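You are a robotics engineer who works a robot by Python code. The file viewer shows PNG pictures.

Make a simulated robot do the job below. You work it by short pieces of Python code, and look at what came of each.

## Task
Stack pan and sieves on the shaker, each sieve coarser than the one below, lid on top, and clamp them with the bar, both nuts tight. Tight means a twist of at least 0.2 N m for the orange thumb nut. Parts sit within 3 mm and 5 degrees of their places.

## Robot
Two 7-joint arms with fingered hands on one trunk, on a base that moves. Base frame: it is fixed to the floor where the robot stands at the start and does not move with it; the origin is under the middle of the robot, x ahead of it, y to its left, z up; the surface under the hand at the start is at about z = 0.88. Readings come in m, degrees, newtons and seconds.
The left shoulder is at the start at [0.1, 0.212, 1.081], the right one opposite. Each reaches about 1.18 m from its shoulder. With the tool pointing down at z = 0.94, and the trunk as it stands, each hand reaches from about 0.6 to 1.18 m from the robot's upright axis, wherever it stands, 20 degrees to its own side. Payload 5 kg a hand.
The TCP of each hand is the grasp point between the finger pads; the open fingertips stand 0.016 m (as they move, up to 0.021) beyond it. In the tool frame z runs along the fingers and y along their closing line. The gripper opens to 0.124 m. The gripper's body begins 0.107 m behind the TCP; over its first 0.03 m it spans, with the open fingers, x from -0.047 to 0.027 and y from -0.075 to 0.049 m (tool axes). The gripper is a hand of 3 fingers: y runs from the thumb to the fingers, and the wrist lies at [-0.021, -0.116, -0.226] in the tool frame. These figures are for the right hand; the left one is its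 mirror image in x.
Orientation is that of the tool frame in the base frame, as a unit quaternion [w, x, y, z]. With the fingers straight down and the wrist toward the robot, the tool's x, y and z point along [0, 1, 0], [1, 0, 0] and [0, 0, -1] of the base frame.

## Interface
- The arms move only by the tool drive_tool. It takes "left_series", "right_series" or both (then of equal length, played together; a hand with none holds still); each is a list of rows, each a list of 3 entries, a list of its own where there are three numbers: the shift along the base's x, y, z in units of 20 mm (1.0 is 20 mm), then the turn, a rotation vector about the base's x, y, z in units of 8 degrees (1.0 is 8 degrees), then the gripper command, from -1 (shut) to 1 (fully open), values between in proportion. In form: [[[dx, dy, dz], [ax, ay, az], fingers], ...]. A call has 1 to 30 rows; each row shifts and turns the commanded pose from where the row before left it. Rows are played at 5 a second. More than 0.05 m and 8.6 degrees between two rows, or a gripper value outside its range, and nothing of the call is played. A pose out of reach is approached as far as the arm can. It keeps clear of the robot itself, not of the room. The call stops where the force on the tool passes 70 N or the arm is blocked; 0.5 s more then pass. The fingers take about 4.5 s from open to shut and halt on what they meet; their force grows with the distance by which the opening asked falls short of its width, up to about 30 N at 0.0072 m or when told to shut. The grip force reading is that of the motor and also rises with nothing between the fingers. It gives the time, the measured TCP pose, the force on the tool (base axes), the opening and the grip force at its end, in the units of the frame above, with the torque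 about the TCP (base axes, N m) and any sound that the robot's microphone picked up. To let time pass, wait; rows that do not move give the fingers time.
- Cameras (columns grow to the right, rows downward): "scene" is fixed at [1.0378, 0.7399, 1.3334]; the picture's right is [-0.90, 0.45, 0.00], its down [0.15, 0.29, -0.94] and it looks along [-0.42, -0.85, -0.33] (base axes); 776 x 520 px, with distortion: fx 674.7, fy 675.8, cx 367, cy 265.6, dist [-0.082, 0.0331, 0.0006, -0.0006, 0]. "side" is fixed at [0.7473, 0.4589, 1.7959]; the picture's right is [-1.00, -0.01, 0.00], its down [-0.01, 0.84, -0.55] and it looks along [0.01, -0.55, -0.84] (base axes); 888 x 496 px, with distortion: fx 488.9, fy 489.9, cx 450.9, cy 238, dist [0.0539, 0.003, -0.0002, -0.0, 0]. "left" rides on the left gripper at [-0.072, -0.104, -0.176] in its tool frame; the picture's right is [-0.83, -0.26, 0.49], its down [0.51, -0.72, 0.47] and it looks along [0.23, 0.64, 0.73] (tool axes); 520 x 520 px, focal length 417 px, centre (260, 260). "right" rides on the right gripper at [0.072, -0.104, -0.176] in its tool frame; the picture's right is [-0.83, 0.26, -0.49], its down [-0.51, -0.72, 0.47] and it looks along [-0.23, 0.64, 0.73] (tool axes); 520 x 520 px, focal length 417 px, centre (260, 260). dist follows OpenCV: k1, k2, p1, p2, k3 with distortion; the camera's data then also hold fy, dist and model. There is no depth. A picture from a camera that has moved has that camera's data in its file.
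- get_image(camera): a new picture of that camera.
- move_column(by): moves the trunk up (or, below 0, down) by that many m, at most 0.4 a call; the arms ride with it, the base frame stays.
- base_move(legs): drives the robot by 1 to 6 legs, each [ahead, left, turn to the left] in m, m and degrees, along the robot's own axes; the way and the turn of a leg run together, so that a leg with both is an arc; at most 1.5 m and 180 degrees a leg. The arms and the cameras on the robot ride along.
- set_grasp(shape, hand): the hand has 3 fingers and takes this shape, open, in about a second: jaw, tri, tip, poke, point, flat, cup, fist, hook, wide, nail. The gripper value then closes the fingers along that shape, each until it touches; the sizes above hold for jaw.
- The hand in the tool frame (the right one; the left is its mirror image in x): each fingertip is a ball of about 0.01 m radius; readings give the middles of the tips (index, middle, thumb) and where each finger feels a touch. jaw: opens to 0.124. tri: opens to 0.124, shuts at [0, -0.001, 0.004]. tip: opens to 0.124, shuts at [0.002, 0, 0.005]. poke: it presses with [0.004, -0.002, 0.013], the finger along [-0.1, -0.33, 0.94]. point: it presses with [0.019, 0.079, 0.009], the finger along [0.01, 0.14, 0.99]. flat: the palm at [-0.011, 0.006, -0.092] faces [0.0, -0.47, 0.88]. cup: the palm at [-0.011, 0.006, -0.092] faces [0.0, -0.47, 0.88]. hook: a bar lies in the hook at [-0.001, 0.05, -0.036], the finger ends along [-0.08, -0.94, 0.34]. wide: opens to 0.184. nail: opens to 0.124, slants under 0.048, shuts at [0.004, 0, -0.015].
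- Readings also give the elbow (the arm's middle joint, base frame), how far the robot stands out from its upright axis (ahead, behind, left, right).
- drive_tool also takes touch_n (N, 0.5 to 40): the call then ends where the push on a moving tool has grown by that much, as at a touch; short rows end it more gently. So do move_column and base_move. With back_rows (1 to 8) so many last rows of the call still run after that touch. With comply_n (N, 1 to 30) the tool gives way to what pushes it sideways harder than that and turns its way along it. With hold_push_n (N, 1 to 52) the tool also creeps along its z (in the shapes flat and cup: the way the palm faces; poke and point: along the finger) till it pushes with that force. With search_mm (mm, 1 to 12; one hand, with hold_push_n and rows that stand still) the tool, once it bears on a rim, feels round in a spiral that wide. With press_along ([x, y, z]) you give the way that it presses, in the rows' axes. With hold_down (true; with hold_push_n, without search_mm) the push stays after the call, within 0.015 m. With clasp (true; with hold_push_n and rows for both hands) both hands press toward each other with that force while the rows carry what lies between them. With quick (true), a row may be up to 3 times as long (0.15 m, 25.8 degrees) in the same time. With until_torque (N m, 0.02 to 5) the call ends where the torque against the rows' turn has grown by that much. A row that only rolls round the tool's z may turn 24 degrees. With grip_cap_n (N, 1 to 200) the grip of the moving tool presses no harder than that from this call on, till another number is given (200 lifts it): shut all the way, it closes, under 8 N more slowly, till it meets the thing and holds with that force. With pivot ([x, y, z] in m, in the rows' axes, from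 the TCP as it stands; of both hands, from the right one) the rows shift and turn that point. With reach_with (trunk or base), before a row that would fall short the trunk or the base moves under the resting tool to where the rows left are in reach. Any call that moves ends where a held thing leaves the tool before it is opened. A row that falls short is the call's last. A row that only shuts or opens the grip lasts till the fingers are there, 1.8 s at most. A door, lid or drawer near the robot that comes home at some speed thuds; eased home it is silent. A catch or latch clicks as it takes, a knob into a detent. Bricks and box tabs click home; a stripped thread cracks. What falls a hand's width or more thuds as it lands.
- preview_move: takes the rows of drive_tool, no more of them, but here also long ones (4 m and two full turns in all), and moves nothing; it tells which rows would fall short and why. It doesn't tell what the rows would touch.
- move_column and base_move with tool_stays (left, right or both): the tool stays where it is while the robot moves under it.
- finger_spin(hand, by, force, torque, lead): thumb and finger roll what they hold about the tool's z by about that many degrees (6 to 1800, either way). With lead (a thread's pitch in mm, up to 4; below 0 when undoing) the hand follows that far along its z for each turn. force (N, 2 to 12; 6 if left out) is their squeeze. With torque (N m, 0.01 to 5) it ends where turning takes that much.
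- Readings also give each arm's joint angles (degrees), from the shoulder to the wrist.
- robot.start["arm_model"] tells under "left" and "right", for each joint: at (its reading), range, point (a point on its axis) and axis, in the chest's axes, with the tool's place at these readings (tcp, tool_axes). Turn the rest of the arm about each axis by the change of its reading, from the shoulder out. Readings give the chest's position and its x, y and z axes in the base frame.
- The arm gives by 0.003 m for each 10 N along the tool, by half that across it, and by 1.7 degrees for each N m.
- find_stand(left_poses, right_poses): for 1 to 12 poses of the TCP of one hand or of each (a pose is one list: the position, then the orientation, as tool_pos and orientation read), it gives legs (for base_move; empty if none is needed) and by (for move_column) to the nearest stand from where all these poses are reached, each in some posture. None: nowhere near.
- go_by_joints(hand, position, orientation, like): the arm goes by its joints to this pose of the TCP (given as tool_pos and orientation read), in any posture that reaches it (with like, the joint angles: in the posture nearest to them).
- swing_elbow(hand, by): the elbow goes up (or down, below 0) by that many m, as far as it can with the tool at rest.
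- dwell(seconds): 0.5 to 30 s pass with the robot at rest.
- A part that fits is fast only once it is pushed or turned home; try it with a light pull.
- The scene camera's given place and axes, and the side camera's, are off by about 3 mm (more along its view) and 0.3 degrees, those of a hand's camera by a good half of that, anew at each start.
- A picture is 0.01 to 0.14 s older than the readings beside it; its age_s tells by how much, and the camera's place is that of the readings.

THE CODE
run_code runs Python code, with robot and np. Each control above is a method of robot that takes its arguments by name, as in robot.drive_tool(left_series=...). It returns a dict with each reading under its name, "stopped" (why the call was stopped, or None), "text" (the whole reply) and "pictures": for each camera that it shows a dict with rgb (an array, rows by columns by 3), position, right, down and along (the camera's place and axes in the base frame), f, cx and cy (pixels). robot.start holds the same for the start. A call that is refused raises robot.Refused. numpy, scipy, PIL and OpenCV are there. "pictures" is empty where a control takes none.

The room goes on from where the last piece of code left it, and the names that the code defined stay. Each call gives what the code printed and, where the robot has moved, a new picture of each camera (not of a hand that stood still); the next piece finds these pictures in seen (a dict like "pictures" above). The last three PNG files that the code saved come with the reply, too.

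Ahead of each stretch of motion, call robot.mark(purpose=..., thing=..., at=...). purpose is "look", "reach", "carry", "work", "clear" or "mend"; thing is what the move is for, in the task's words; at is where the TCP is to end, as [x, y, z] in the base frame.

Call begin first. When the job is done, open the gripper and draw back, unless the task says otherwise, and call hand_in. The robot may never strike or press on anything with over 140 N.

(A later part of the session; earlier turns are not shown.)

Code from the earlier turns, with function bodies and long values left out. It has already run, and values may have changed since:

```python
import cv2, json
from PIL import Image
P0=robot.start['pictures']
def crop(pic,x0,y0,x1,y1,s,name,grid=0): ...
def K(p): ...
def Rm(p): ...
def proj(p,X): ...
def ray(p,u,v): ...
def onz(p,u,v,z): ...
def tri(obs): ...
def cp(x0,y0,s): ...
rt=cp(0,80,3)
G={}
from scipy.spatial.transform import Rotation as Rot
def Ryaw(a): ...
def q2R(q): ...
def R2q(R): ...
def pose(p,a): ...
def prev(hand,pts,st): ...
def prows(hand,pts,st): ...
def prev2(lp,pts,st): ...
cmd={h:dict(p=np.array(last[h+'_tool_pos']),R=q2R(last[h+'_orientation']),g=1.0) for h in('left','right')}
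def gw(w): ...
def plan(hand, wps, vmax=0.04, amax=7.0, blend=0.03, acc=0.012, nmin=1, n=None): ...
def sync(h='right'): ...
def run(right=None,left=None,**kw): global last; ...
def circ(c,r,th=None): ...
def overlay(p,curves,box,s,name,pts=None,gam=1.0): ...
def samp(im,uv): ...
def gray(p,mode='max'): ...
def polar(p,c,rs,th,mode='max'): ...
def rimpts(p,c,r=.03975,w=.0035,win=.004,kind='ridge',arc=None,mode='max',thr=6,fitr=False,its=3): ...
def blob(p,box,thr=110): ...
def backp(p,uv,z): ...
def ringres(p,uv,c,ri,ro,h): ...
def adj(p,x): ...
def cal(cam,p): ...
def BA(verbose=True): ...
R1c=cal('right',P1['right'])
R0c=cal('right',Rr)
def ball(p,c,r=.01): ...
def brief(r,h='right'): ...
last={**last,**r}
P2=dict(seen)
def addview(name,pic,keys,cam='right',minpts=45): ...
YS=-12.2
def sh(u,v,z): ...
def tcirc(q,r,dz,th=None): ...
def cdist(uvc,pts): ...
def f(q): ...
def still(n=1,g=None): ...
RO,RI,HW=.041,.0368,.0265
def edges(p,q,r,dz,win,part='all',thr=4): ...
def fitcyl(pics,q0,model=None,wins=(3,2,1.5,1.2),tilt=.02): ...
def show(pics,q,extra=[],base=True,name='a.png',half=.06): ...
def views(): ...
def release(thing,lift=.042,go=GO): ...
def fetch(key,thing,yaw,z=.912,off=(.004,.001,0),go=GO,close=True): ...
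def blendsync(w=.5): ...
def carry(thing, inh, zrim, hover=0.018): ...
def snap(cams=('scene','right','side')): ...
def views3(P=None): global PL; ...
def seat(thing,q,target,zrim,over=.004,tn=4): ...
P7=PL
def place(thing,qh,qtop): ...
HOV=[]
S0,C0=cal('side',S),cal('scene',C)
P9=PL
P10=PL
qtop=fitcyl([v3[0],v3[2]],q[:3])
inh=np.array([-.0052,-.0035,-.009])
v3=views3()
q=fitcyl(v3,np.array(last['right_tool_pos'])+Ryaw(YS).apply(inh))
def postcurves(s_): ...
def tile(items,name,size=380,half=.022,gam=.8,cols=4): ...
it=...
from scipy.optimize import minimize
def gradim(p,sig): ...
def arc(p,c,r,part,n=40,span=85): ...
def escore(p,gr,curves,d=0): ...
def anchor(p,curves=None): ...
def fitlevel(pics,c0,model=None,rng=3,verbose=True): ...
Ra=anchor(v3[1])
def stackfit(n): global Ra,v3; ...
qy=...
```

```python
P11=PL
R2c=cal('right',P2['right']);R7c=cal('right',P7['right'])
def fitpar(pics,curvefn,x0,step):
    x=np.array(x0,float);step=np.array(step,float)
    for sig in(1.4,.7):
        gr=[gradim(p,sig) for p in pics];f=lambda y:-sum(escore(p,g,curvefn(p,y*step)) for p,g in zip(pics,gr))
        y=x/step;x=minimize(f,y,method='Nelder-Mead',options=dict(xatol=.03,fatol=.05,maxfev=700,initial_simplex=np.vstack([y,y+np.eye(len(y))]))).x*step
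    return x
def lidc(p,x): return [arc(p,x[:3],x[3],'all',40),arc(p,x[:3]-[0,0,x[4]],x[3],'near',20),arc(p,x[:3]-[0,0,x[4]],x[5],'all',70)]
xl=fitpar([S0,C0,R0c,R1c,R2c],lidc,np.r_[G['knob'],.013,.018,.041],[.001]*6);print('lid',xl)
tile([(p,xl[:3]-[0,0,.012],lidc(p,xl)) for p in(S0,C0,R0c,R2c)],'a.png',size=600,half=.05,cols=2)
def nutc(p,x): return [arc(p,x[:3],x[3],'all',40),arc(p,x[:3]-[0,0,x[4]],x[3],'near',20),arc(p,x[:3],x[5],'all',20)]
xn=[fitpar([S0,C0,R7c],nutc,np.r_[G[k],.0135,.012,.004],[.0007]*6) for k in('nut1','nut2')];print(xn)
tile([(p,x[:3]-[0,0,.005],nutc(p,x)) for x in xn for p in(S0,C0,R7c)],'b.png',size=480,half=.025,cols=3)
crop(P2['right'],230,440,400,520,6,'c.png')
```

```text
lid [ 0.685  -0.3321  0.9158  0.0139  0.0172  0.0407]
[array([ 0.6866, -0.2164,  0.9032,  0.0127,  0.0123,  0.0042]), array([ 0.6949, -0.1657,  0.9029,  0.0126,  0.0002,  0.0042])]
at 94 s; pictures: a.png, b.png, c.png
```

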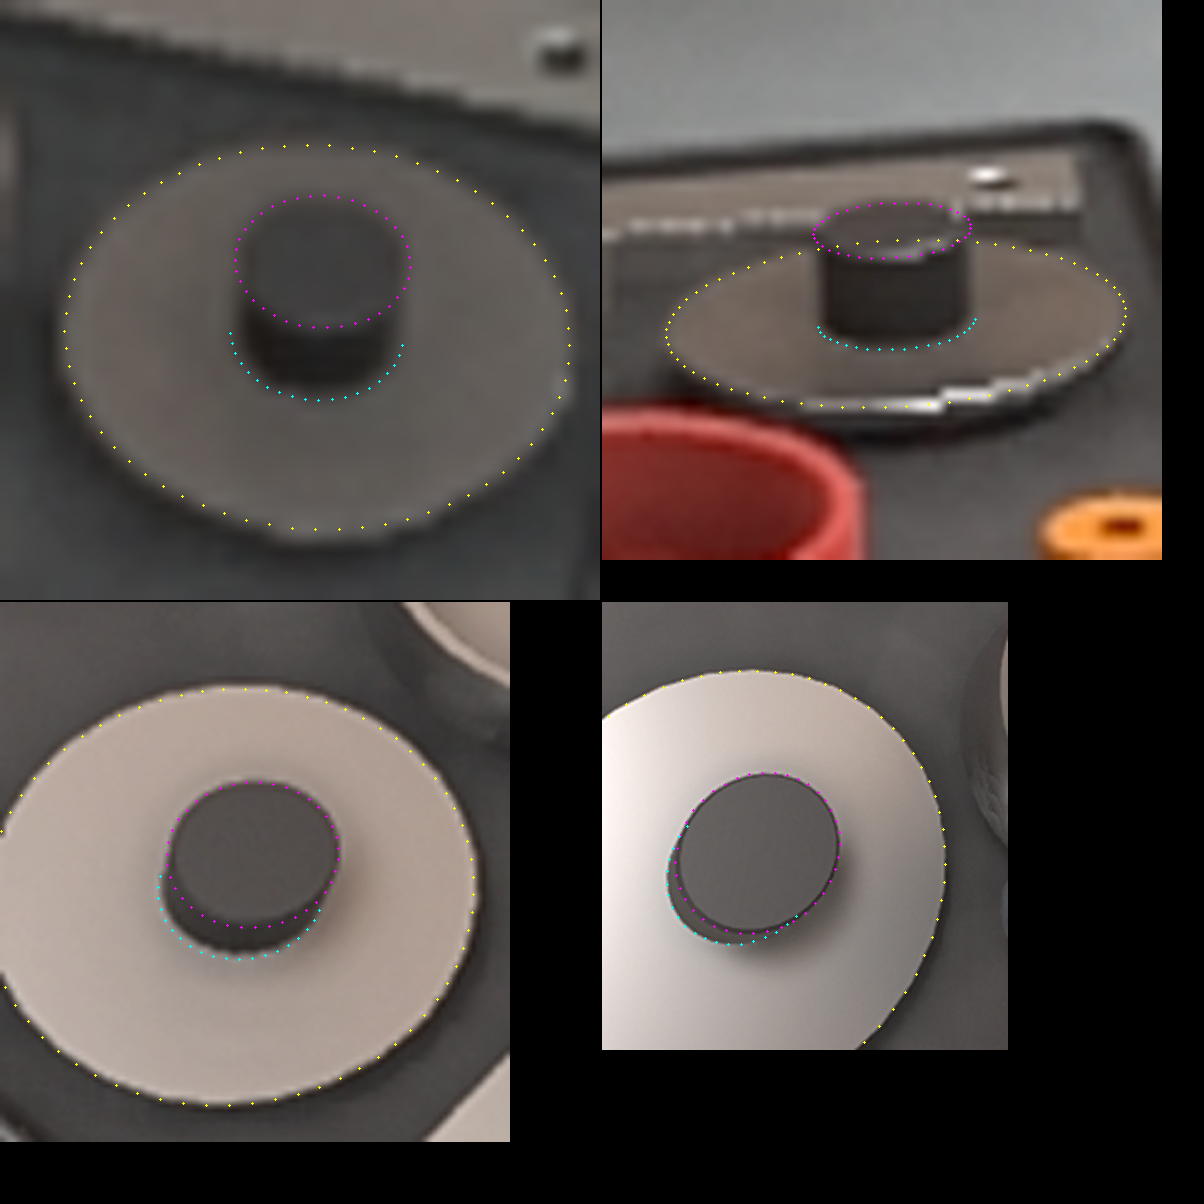

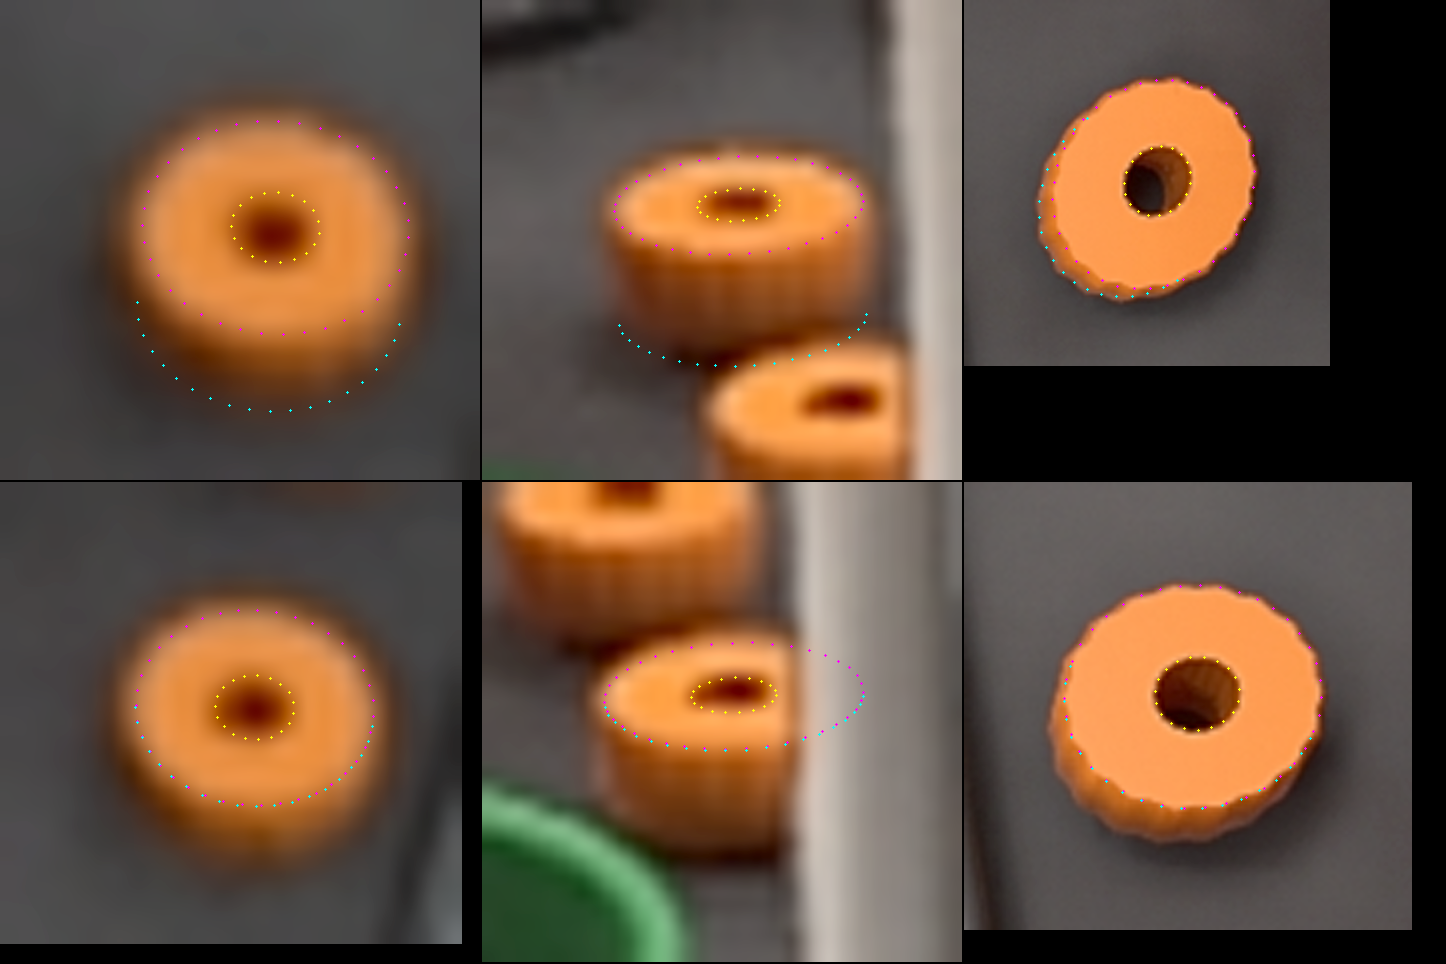

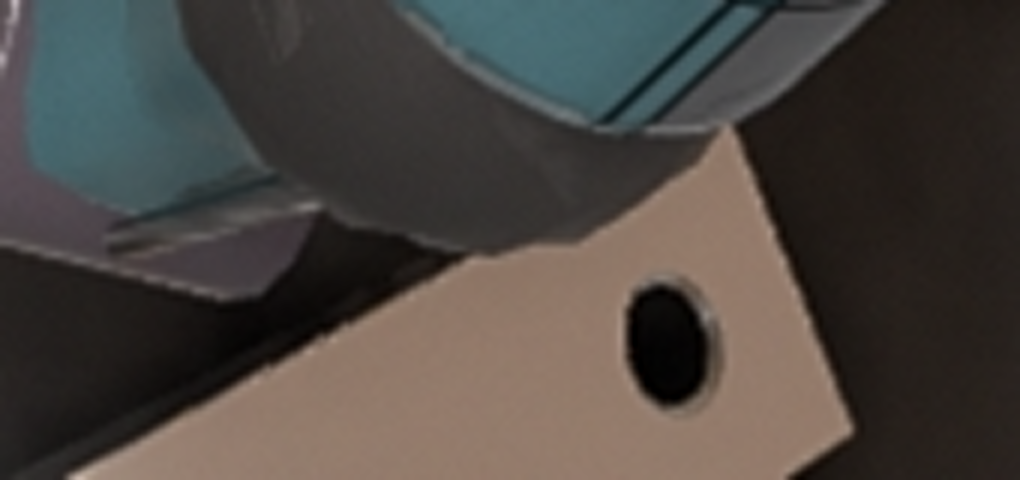

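```python
G['knob']=xl[:3].copy()
r=release('4 mm sieve')
blendsync()
if not r['stopped']:
    GC=gw(.008);r=fetch('knob','lid',0,z=.914,off=(.003,.000,0),go=gw(.05))
v3=views3();P12=PL;st12=dict(last);print(last['right_fingertips'])
qtop=fitlevel([v3[0],v3[2]],qy[:3])
x=fitpar(v3,lambda p,x:lidc(p,np.r_[x,xl[3:]]),xl[:3],[.001]*3);inh=q2R(last['right_orientation']).inv().apply(x-last['right_tool_pos']);print(x,inh)
tile([(p,x-[0,0,.005],lidc(p,np.r_[x,xl[3:]])) for p in v3],'a.png',size=500,half=.05,cols=3)
```

```text
t 96.3 stop: None | pos [0.8385, 0.263, 1.1473] ypr [-12.34   0.     0.  ] F [-0.8, -0.4, -0.1] T [0.0, -0.01, 0.0] w 0.1074 gf 0.1 elb [0.5321, -0.1202, 1.2731]
23
t 101.2 stop: None | pos [0.686, -0.3291, 0.9148] ypr [-0.32  0.    0.16] F [-0.1, -0.3, 0.5] T [0.01, 0.05, -0.02] w 0.0503 gf 0.1 elb [0.2586, -0.6666, 1.1025]
t 102.7 stop: None | pos [0.6846, -0.3287, 0.9148] ypr [-0.32  0.    0.16] F [-0.7, 0.1, 0.2] T [0.05, -0.06, -0.01] w 0.0185 gf 14.8 elb [0.2586, -0.6666, 1.1025]
    left_mean force : [0.1, -0.04, -0.12]
    right_mean force : [0.0, 0.18, -0.04]
    right_touch : [[0.0048, 0.0119, 0.005], [-0.0123, 0.0123, 0.0045], [0.0008, -0.0143, 0.0031]]
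[[0.0094, 0.0166, 0.005], [-0.0159, 0.0188, 0.0048], [0.0002, -0.0214, 0.003]]
level fit [0.8347 0.2555 1.1146] off axis mm [0.2 0.4]
[ 0.683  -0.3307  0.9165] [-0.002  -0.0016 -0.0017]
at 103 s; pictures: scene, right, side, a.png
```

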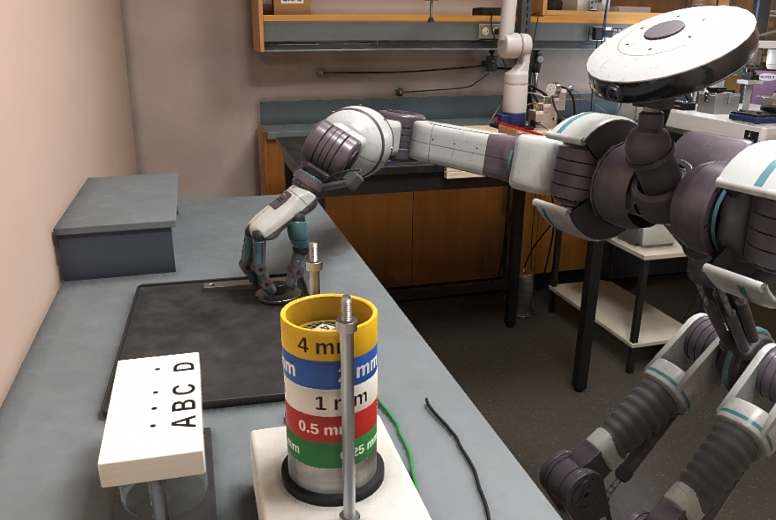

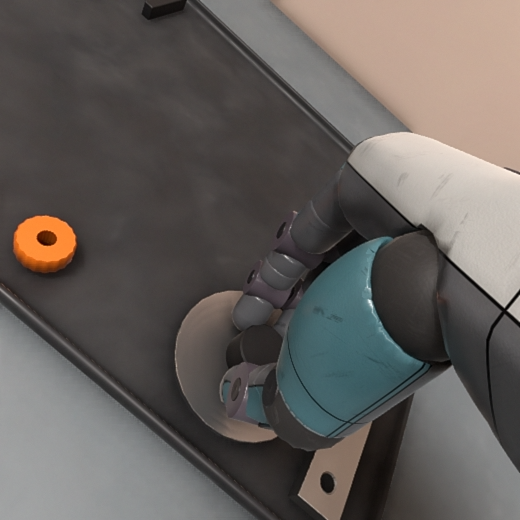

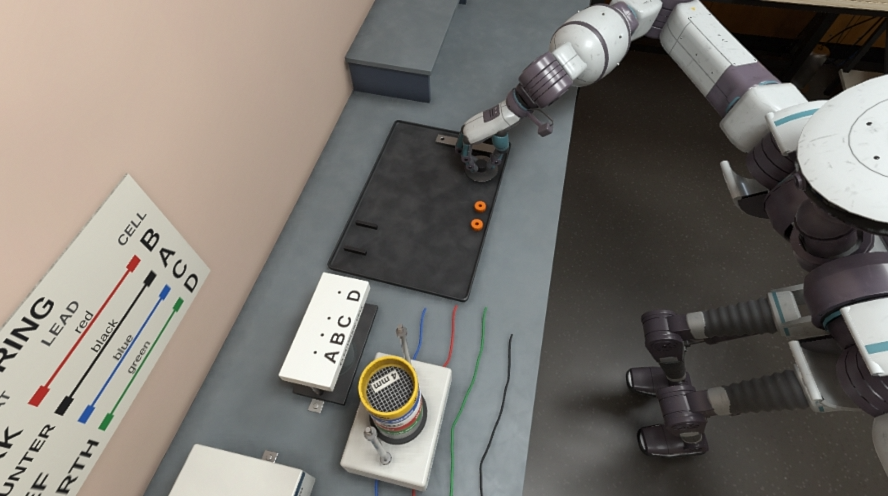

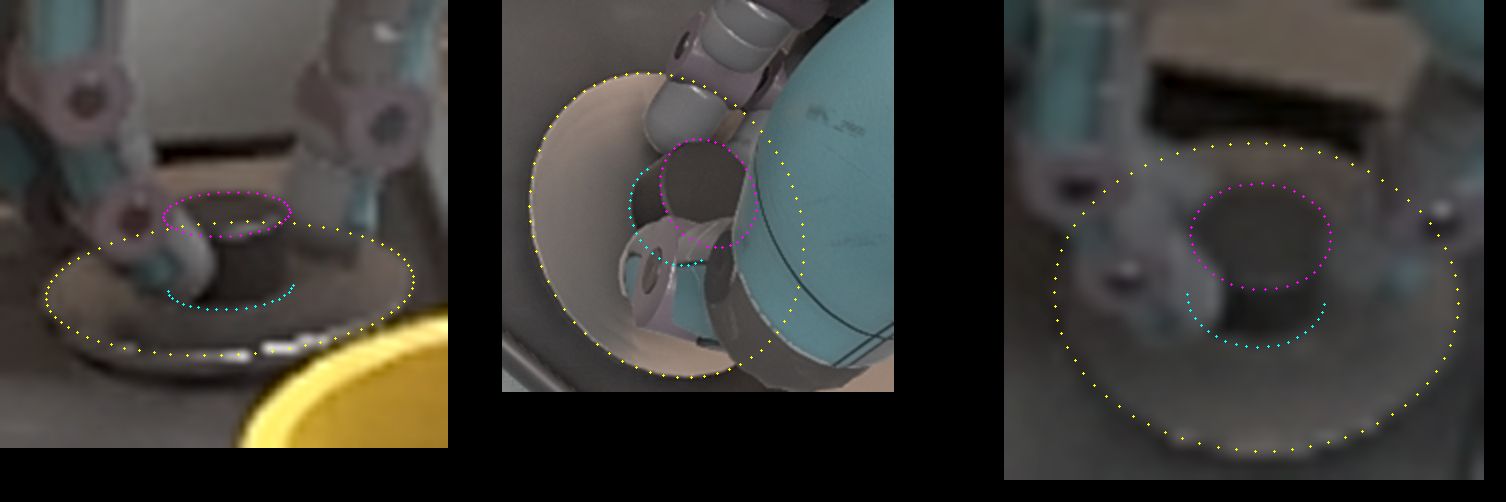

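```python
r=carry('lid',inh+[-.001,0,0],1.1355)
v3=views3();HOV.append((PL,dict(last)));Ra=anchor(v3[1]);pics=[v3[0],Ra,v3[2]]
def lidt(p,x):
    R=Rot.from_rotvec([x[3],x[4],0]);return [R.apply(c-x[:3])+x[:3] for c in lidc(p,np.r_[x[:3],xl[3:]])]
x0=np.array(last['right_tool_pos'])+Ryaw(YS).apply(inh)+(Ra['position']-v3[1]['position'])
x=fitpar(pics,lidt,np.r_[x0,0,0],[.001]*3+[.015]*2);print(x[:3],np.degrees(x[3:]),(x[:2]-qtop[:2])*1e3)
show(pics[:2],x,lidt(pics[0],x)[::2]+[circ(qtop,RO)],base=False)
```

```text
23
t 107.8 stop: None | pos [0.8393, 0.2561, 1.1515] ypr [-12.09  -0.34  -0.13] F [-0.1, -0.3, -0.6] T [0.06, 0.0, 0.0] w 0.0178 gf 14.9 elb [0.5266, -0.1234, 1.2783]
    right_touch : [[0.0054, 0.0112, 0.0057], [-0.012, 0.0119, 0.005], [-0.0006, -0.0136, 0.0026]]
anchor mm [-0.7 -1.9 -0.7]
[0.8347 0.2542 1.1525] [ 0.2926 -0.0991] [-0.0191 -1.2704]
at 108 s; pictures: scene, right, side, a.png
```

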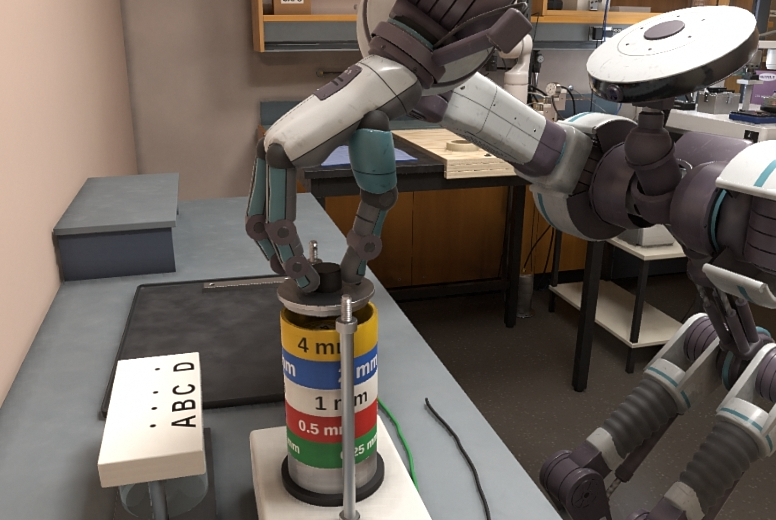

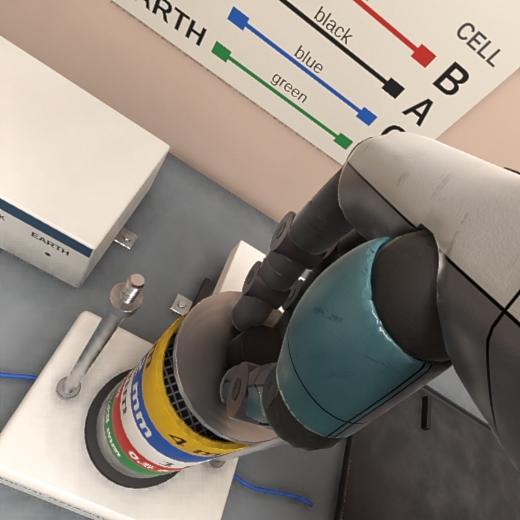

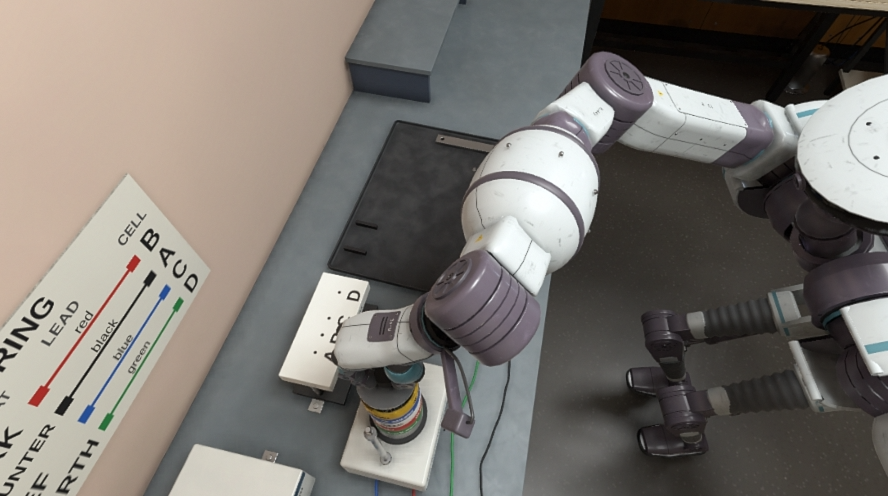

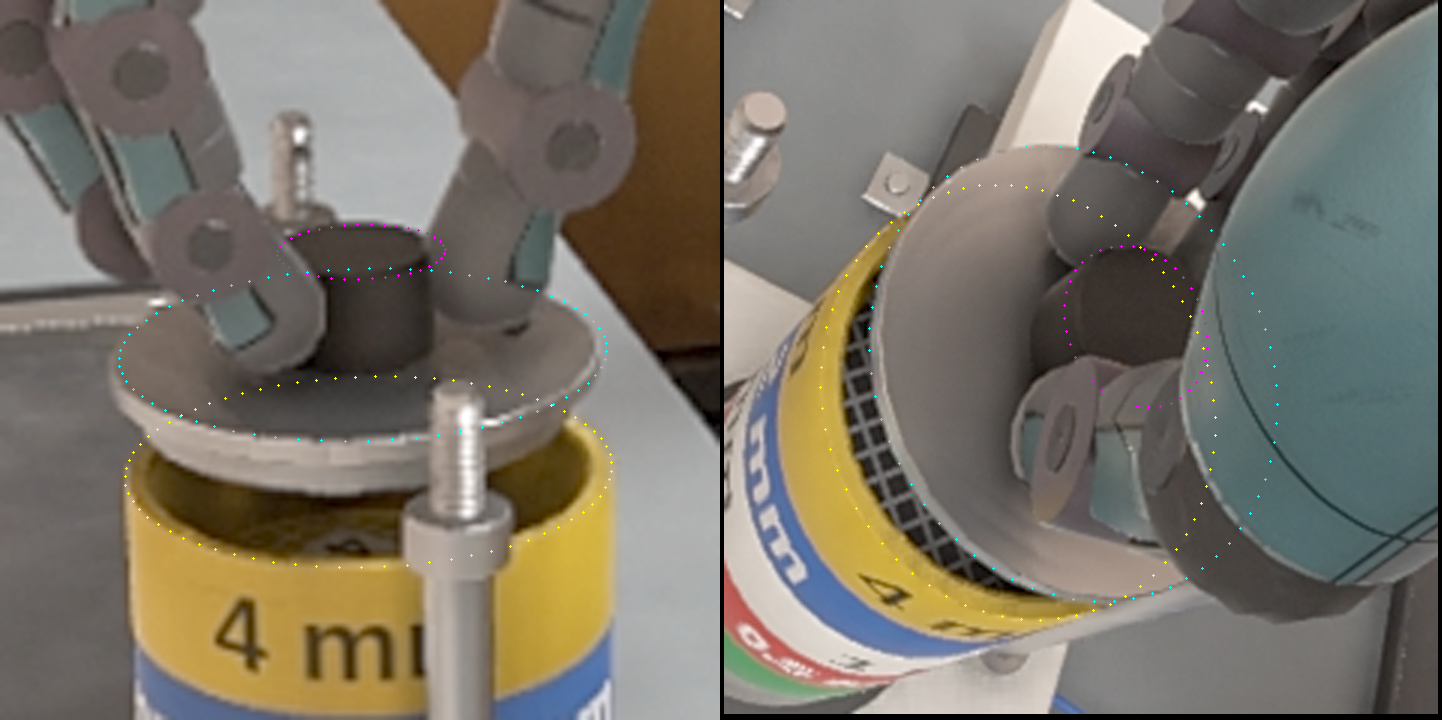

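```python
x[:2]+=[.0007,-.0003]
r=seat('lid',x,qtop[:2],1.1352)
v3=views3();Ra=anchor(v3[1]);pics=[v3[0],Ra,v3[2]]
x=fitpar(pics,lidt,np.r_[qtop[:2],1.1355,0,0],[.001]*3+[.015]*2);print(x[:3],np.degrees(x[3:]),(x[:2]-G['ring'][:2])*1e3)
show(pics[:2],x,lidt(pics[0],x)[::2],base=False)
```

```text
t 109.9 stop: stopped in row 8 (right hand): the force on the tool changed by as much as was asked; the commanded pose now lies on the row's line, as far along as the tool got | pos [0.837, 0.2565, 1.1358] ypr [-12.09  -0.41  -0.04] F [-0.1, 0.5, -0.5] T [0.03, -0.08, -0.01] w 0.0174 gf 14.7 elb [0.5315, -0.1309, 1.2677]
    right_touch : [[0.0052, 0.0121, 0.0054], [-0.0121, 0.0113, 0.0055], [0.0001, -0.0136, 0.0033]]
    stopped in row 8 (right hand) : the force on the tool changed by as much as was asked; the commanded pose now lies on the row's line, as far along as the tool got
went down 0.015700000000000047 expected 0.017339104965066854
anchor mm [-0.8 -1.3  0.5]
[0.8346 0.2552 1.1357] [-0.9233 -0.6181] [0.1235 0.1315]
at 110 s; pictures: scene, right, side, a.png
```

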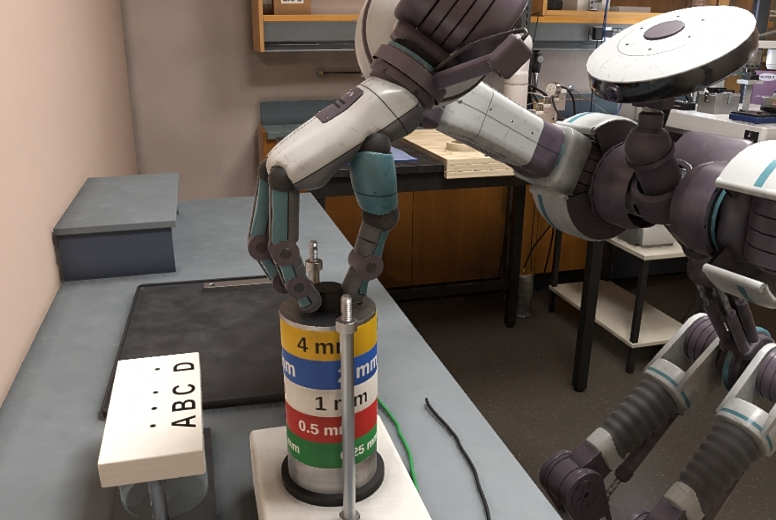

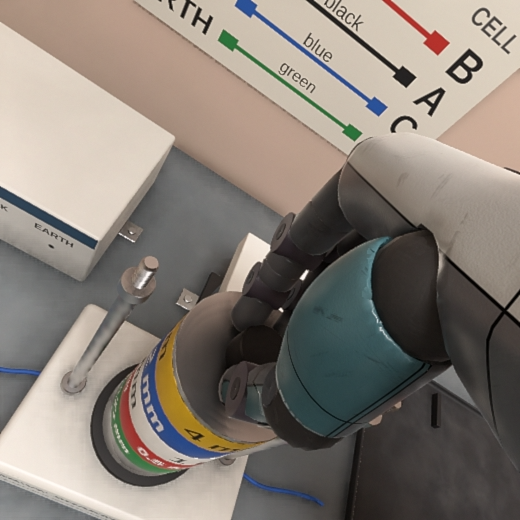

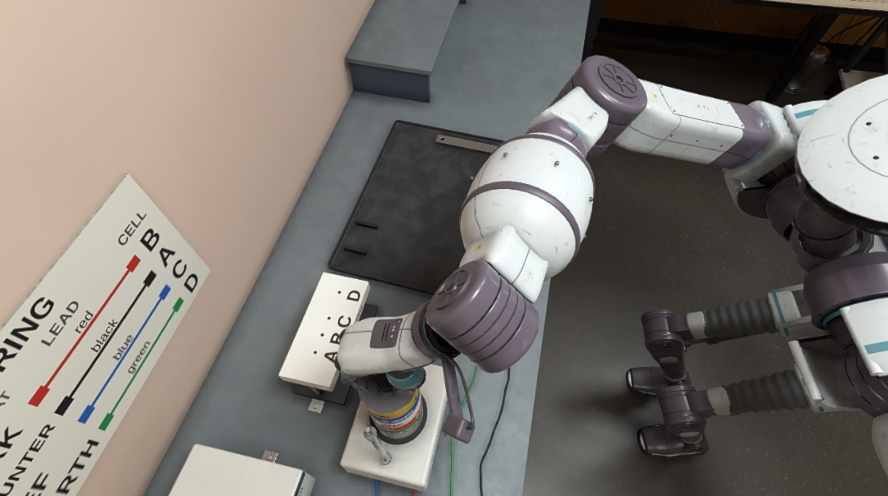

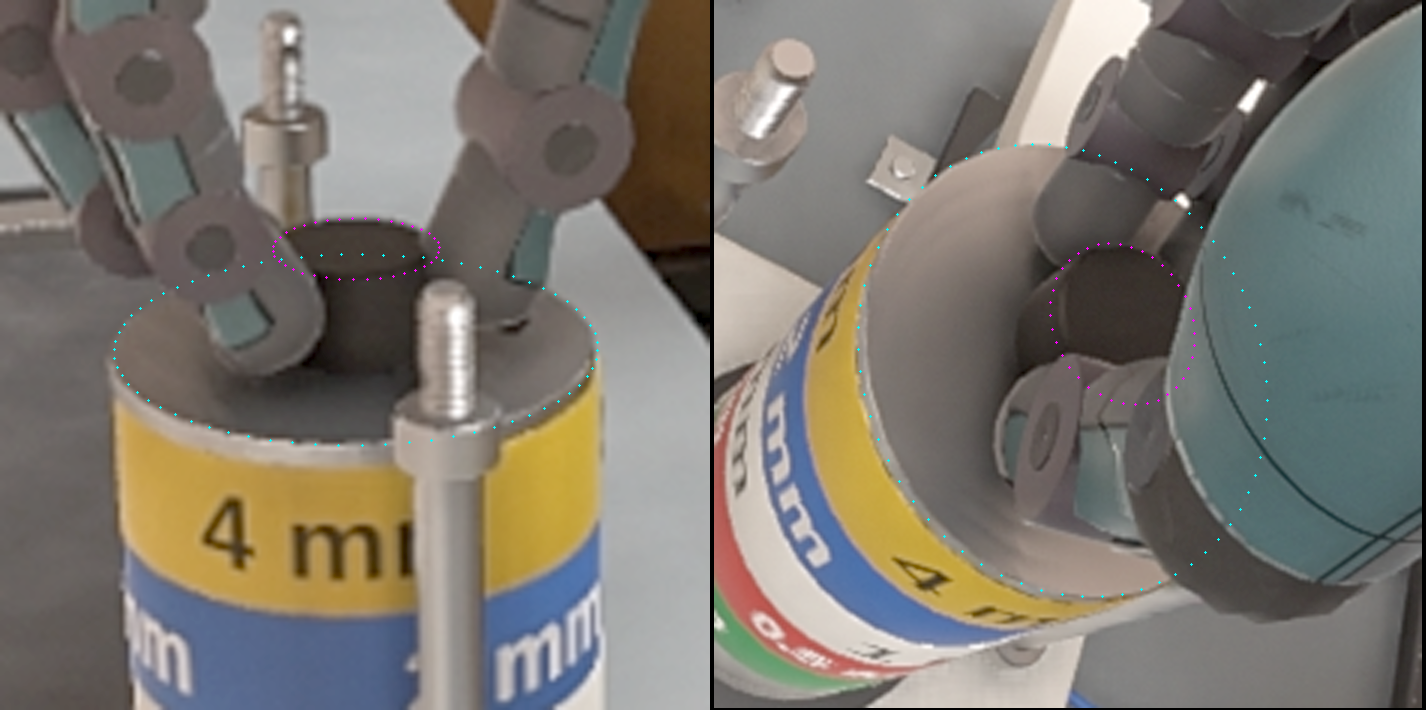

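```python
R12c=cal('right',P12['right']);R10c=cal('right',P10['right'])
def line(a,b,n=20): return np.linspace(a,b,n)
def barpts(x):
    R=Rot.from_euler('ZYX',[x[3],x[4],x[5]]);return lambda l,w,h=0:R.apply([l,w,h])+x[:3]
BL,BW,BT,BH=.083,.012,.008,.0045
def barc(p,x,dims=None,low=False):
    l,w,t,h=dims if dims is not None else(BL,BW,BT,BH);P=barpts(x);th=np.linspace(0,2*np.pi,20)
    cs=[line(P(-l,w),P(l,w),50),line(P(-l,-w),P(l,-w),50),line(P(l,-w),P(l,w),12),line(P(-l,-w),P(-l,w),12)]+[np.array([P(s*.07+h*np.cos(a),h*np.sin(a)) for a in th]) for s in(1,-1)]
    if low: cs+=[line(P(-l,w,-t),P(l,w,-t),50),line(P(-l,-w,-t),P(l,-w,-t),50),line(P(l,-w,-t),P(l,w,-t),12),line(P(-l,-w,-t),P(-l,w,-t),12)]
    return cs
cn=np.array([onz(R0c,*rt(*uv),.8983) for uv in[(533,611),(582,656),(257,1023),(190,967)]]);print(cn,np.linalg.norm(cn-np.roll(cn,1,0),axis=1))
d=G['barh2']-G['barh1'];xb=np.r_[(G['barh1']+G['barh2'])/2,np.arctan2(d[1],d[0]),0,0]
y=fitpar([v3[2],R0c,R2c,R12c],lambda p,y:barc(p,np.r_[y[:4],0,0],(y[4],y[5],.008,y[6])),np.r_[xb[:4],.084,.0125,.0045],[.0007]*3+[.005,.001,.0005,.0004]);print(y,np.degrees(y[3]))
xb=np.r_[y[:4],0,0];BL,BW,BH=y[4:]
tile([(R12c,G['barh1']+[.01,0,0],barc(0,xb,low=True)),(R0c,G['barh1'],barc(0,xb,low=True)),(v3[0],G['barh2'],barc(0,xb,low=True)),(v3[2],G['barh2'],barc(0,xb,low=True))],'a.png',size=640,half=.035,cols=2,gam=.5)
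```

```text
[[ 0.7966 -0.42    0.8983]
 [ 0.7897 -0.4446  0.8983]
 [ 0.6262 -0.4032  0.8983]
 [ 0.6325 -0.3784  0.8983]] [0.1693 0.0255 0.1687 0.0255]
[ 0.7118 -0.4115  0.896  -0.2565  0.085   0.0131  0.0044] -14.69383334194456
at 110 s; pictures: a.png
```

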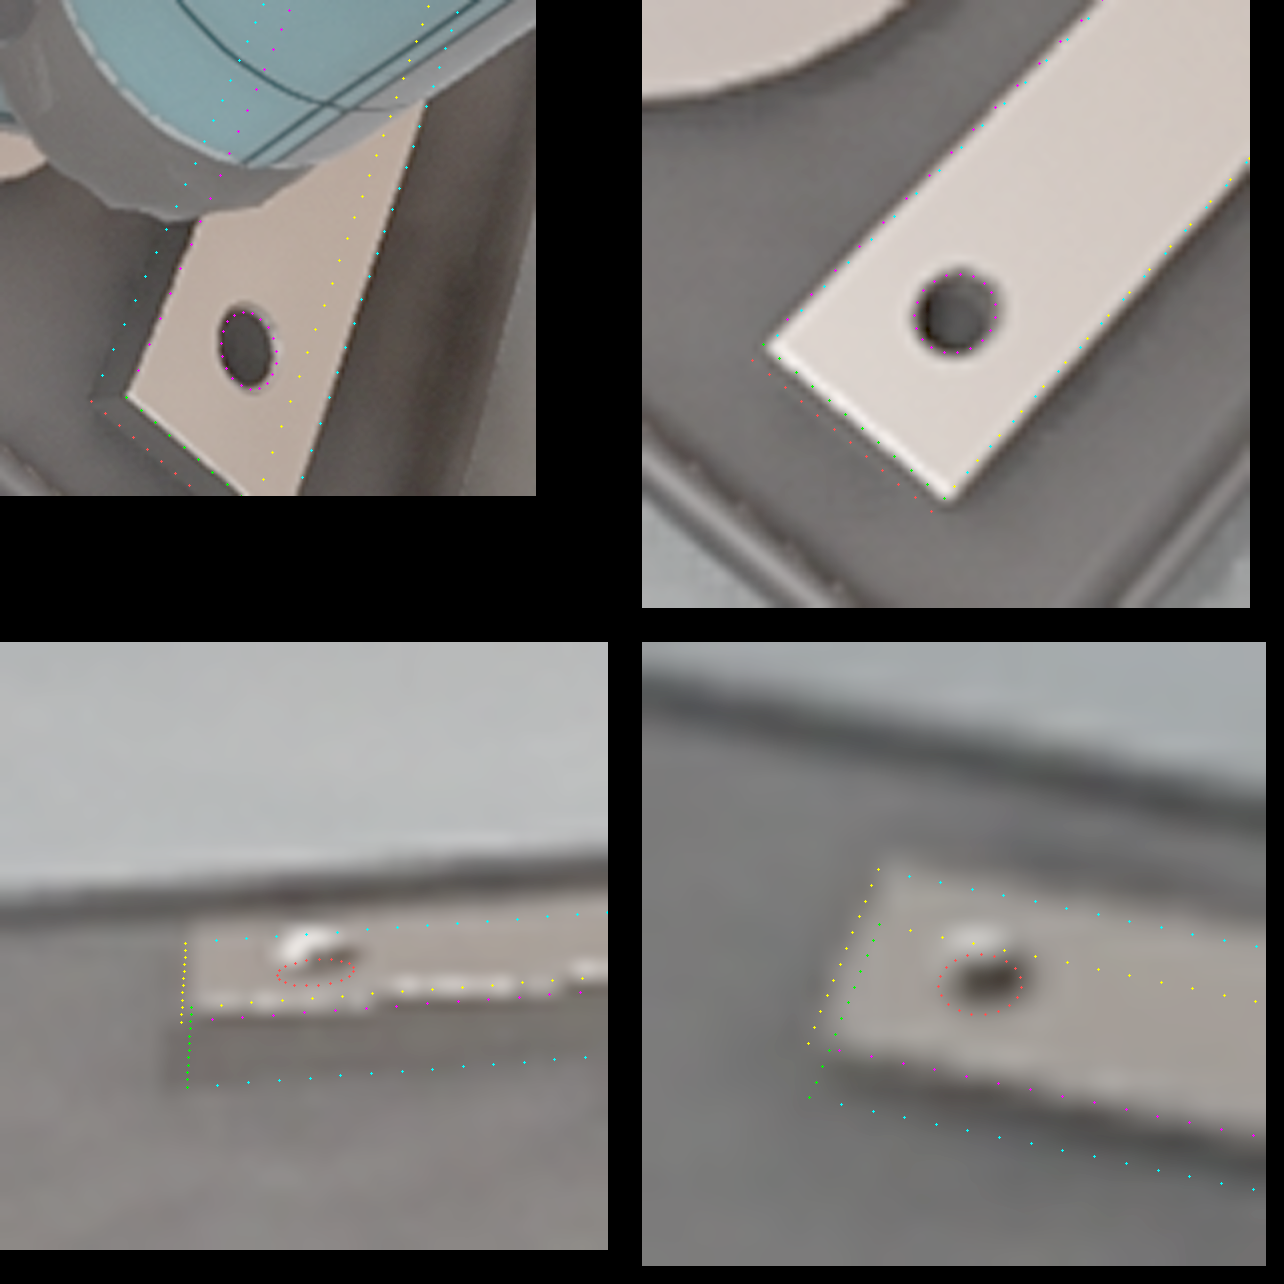

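```python
xb[2]=.8975
def rect(p,z,l0,l1,w0,w1,res=.0002):
    P=barpts(np.r_[xb[:2],z,xb[3],0,0]);ls=np.arange(l0,l1,res);ws=np.arange(w0,w1,res);LL,WW=np.meshgrid(ls,ws)
    X=P(0,0)+np.outer(LL.ravel(),P(1,0)-P(0,0))+np.outer(WW.ravel(),P(0,1)-P(0,0));uv=proj(p,X).astype(np.float32)
    im=cv2.remap(p['rgb'],uv[:,0].reshape(LL.shape),uv[:,1].reshape(LL.shape),cv2.INTER_CUBIC);im=(255*np.clip(im/170.,0,1)**.6).astype(np.uint8)
    for w in np.arange(w0,w1,.005): j=int(round((w-w0)/res));im[j,:25]=(255,255,0);cv2.putText(im,str(int(round(w*1e3))),(28,j+4),0,.4,(255,255,0))
    return im
Image.fromarray(np.vstack([rect(p,.896,-.11,.2,-.05,.02,.00025) for p in(R0c,R12c,R2c,v3[2])])).save('a.png')
crop((255*np.clip(P9['right']['rgb']/170.,0,1)**.6).astype(np.uint8),90,140,290,310,5,'b.png')
crop((255*np.clip(P0['scene']['rgb']/170.,0,1)**.6).astype(np.uint8),260,350,350,420,10,'c.png')
```

```text
Traceback (most recent call last):
  File "code41", line 9, in <module>
    Image.fromarray(np.vstack([rect(p,.896,-.11,.2,-.05,.02,.00025) for p in(R0c,R12c,R2c,v3[2])])).save('a.png')
                               ~~~~^^^^^^^^^^^^^^^^^^^^^^^^^^^^^^^^
  File "code41", line 7, in rect
    for w in np.arange(w0,w1,.005): j=int(round((w-w0)/res));im[j,:25]=(255,255,0);cv2.putText(im,str(int(round(w*1e3))),(28,j+4),0,.4,(255,255,0))
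                                                             ~~^^^^^^^
IndexError: index 280 is out of bounds for axis 0 with size 280
at 110 s; pictures: none, as the robot has not moved
```

```python
Image.fromarray(np.vstack([rect(p,.896,-.11,.2,-.05,.019,.00025) for p in(R0c,R12c,R2c,v3[2])])).save('a.png')
crop((255*np.clip(P9['right']['rgb']/170.,0,1)**.6).astype(np.uint8),90,140,290,310,5,'b.png')
crop((255*np.clip(P0['scene']['rgb']/170.,0,1)**.6).astype(np.uint8),260,350,350,420,10,'c.png')
```

```text
at 110 s; pictures: a.png, b.png, c.png
```

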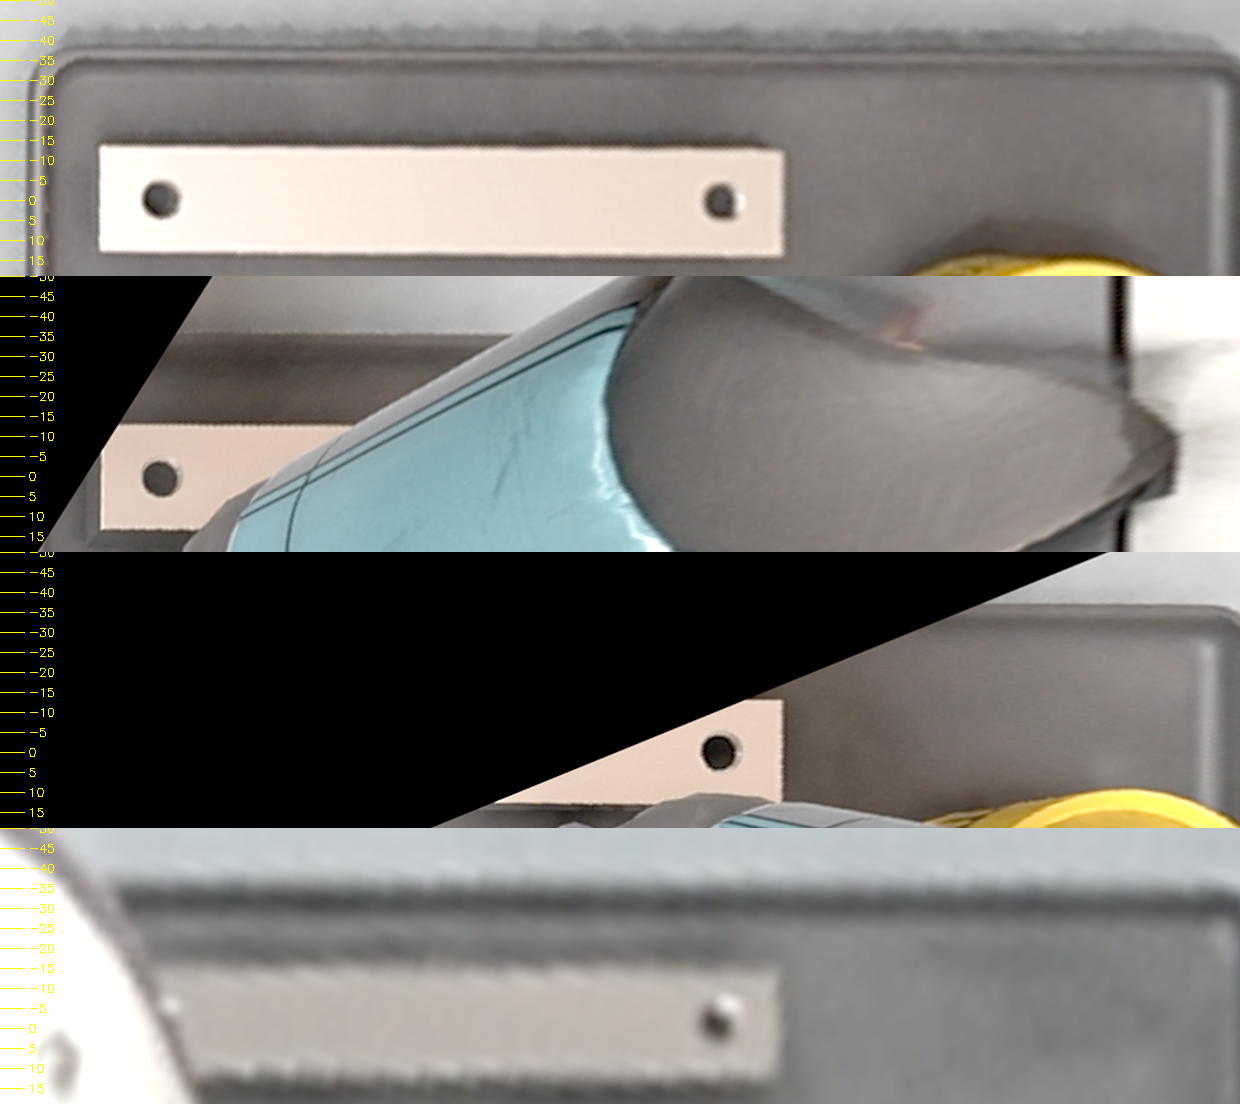

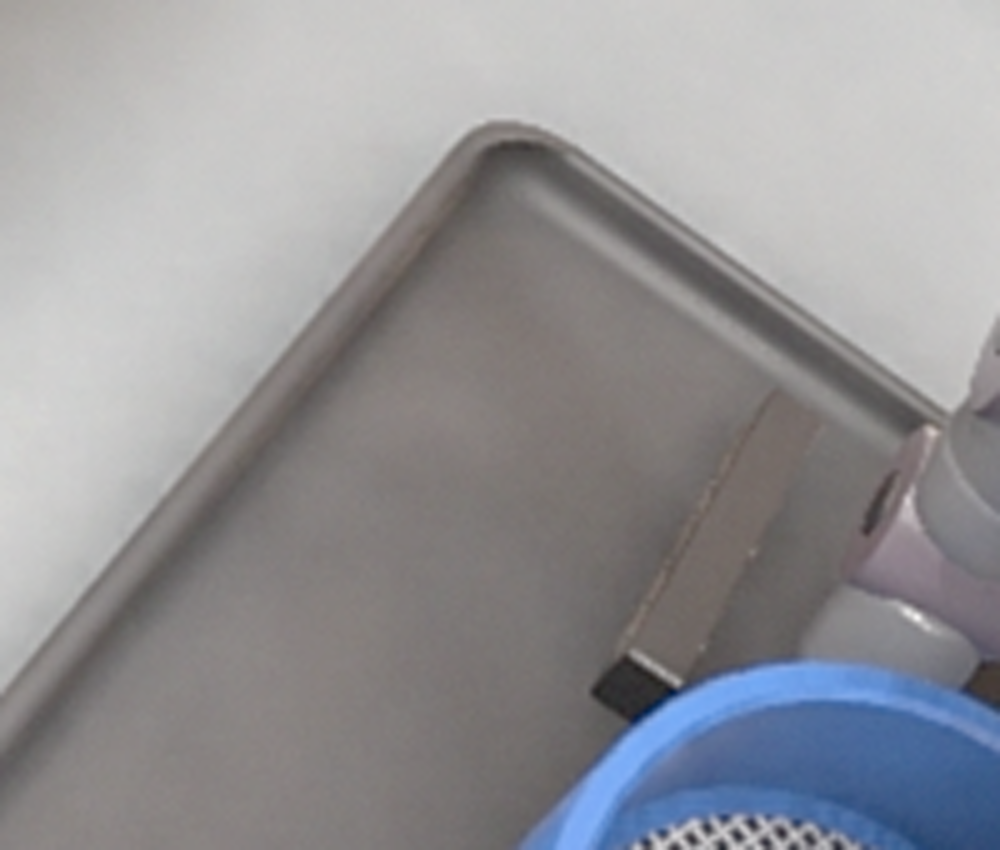

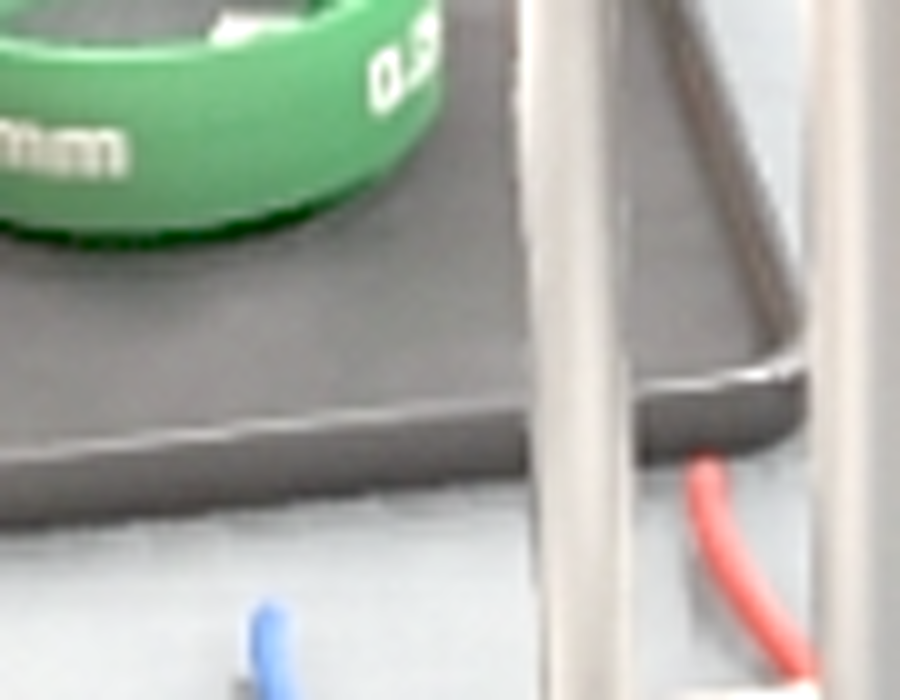

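```python
YB=75.6;G['bar']=xb[:3].copy()
r=release('lid',lift=.032,go=gw(.042))
blendsync()
if not r['stopped']: r=fetch('bar','bar',YB,z=.925,off=(.001,.008,0),go=gw(.042),close=False)
v3=views3();P13=PL;st13=dict(last);print(last['right_fingertips'],last['right_joint angles'])
def totool(X): return q2R(last['right_orientation']).inv().apply(np.array(X)-last['right_tool_pos'])
y=fitpar([v3[1]],lambda p,y:barc(p,np.r_[y[:2],.8975,y[2],0,0]),np.r_[xb[:2],xb[3]],[.001,.001,.005]);xb2=np.r_[y[:2],.8975,y[2],0,0];print(y,np.degrees(y[2]),totool(xb2[:3]))
tips=q2R(last['right_orientation']).apply(last['right_fingertips'])+last['right_tool_pos']
overlay(v3[1],barc(0,xb2)+[ball(v3[1],t) for t in tips],(40,250,460,520),3,'a.png',gam=.6)
tile([(p,xb[:3]+[0,0,.015],barc(0,xb)+[ball(p,t) for t in tips]) for p in(v3[0],v3[2])],'b.png',size=640,half=.05,cols=2,gam=.6)
```

```text
t 112.4 stop: None | pos [0.8363, 0.2574, 1.1675] ypr [-12.09  -0.34  -0.13] F [0.3, -0.5, 1.4] T [-0.03, -0.02, 0.02] w 0.0414 gf 0.1 elb [0.5267, -0.1214, 1.2819]
25
t 117.6 stop: None | pos [0.7122, -0.4039, 0.9244] ypr [75.41  0.01  0.11] F [0.3, 0.6, -0.2] T [0.0, 0.0, -0.01] w 0.0414 gf 0.0 elb [0.2878, -0.6531, 1.0746]
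[[0.0082, 0.0306, 0.0045], [-0.0153, 0.0294, 0.0048], [-0.0003, -0.0324, 0.0035]] [123.0, 71.2, -76.5, 93.7, 119.0, -77.6, -53.8]
[ 0.7112 -0.4144 -0.2506] -14.355972647728999 [-0.0018 -0.0104  0.0269]
at 118 s; pictures: scene, right, side, a.png, b.png
```

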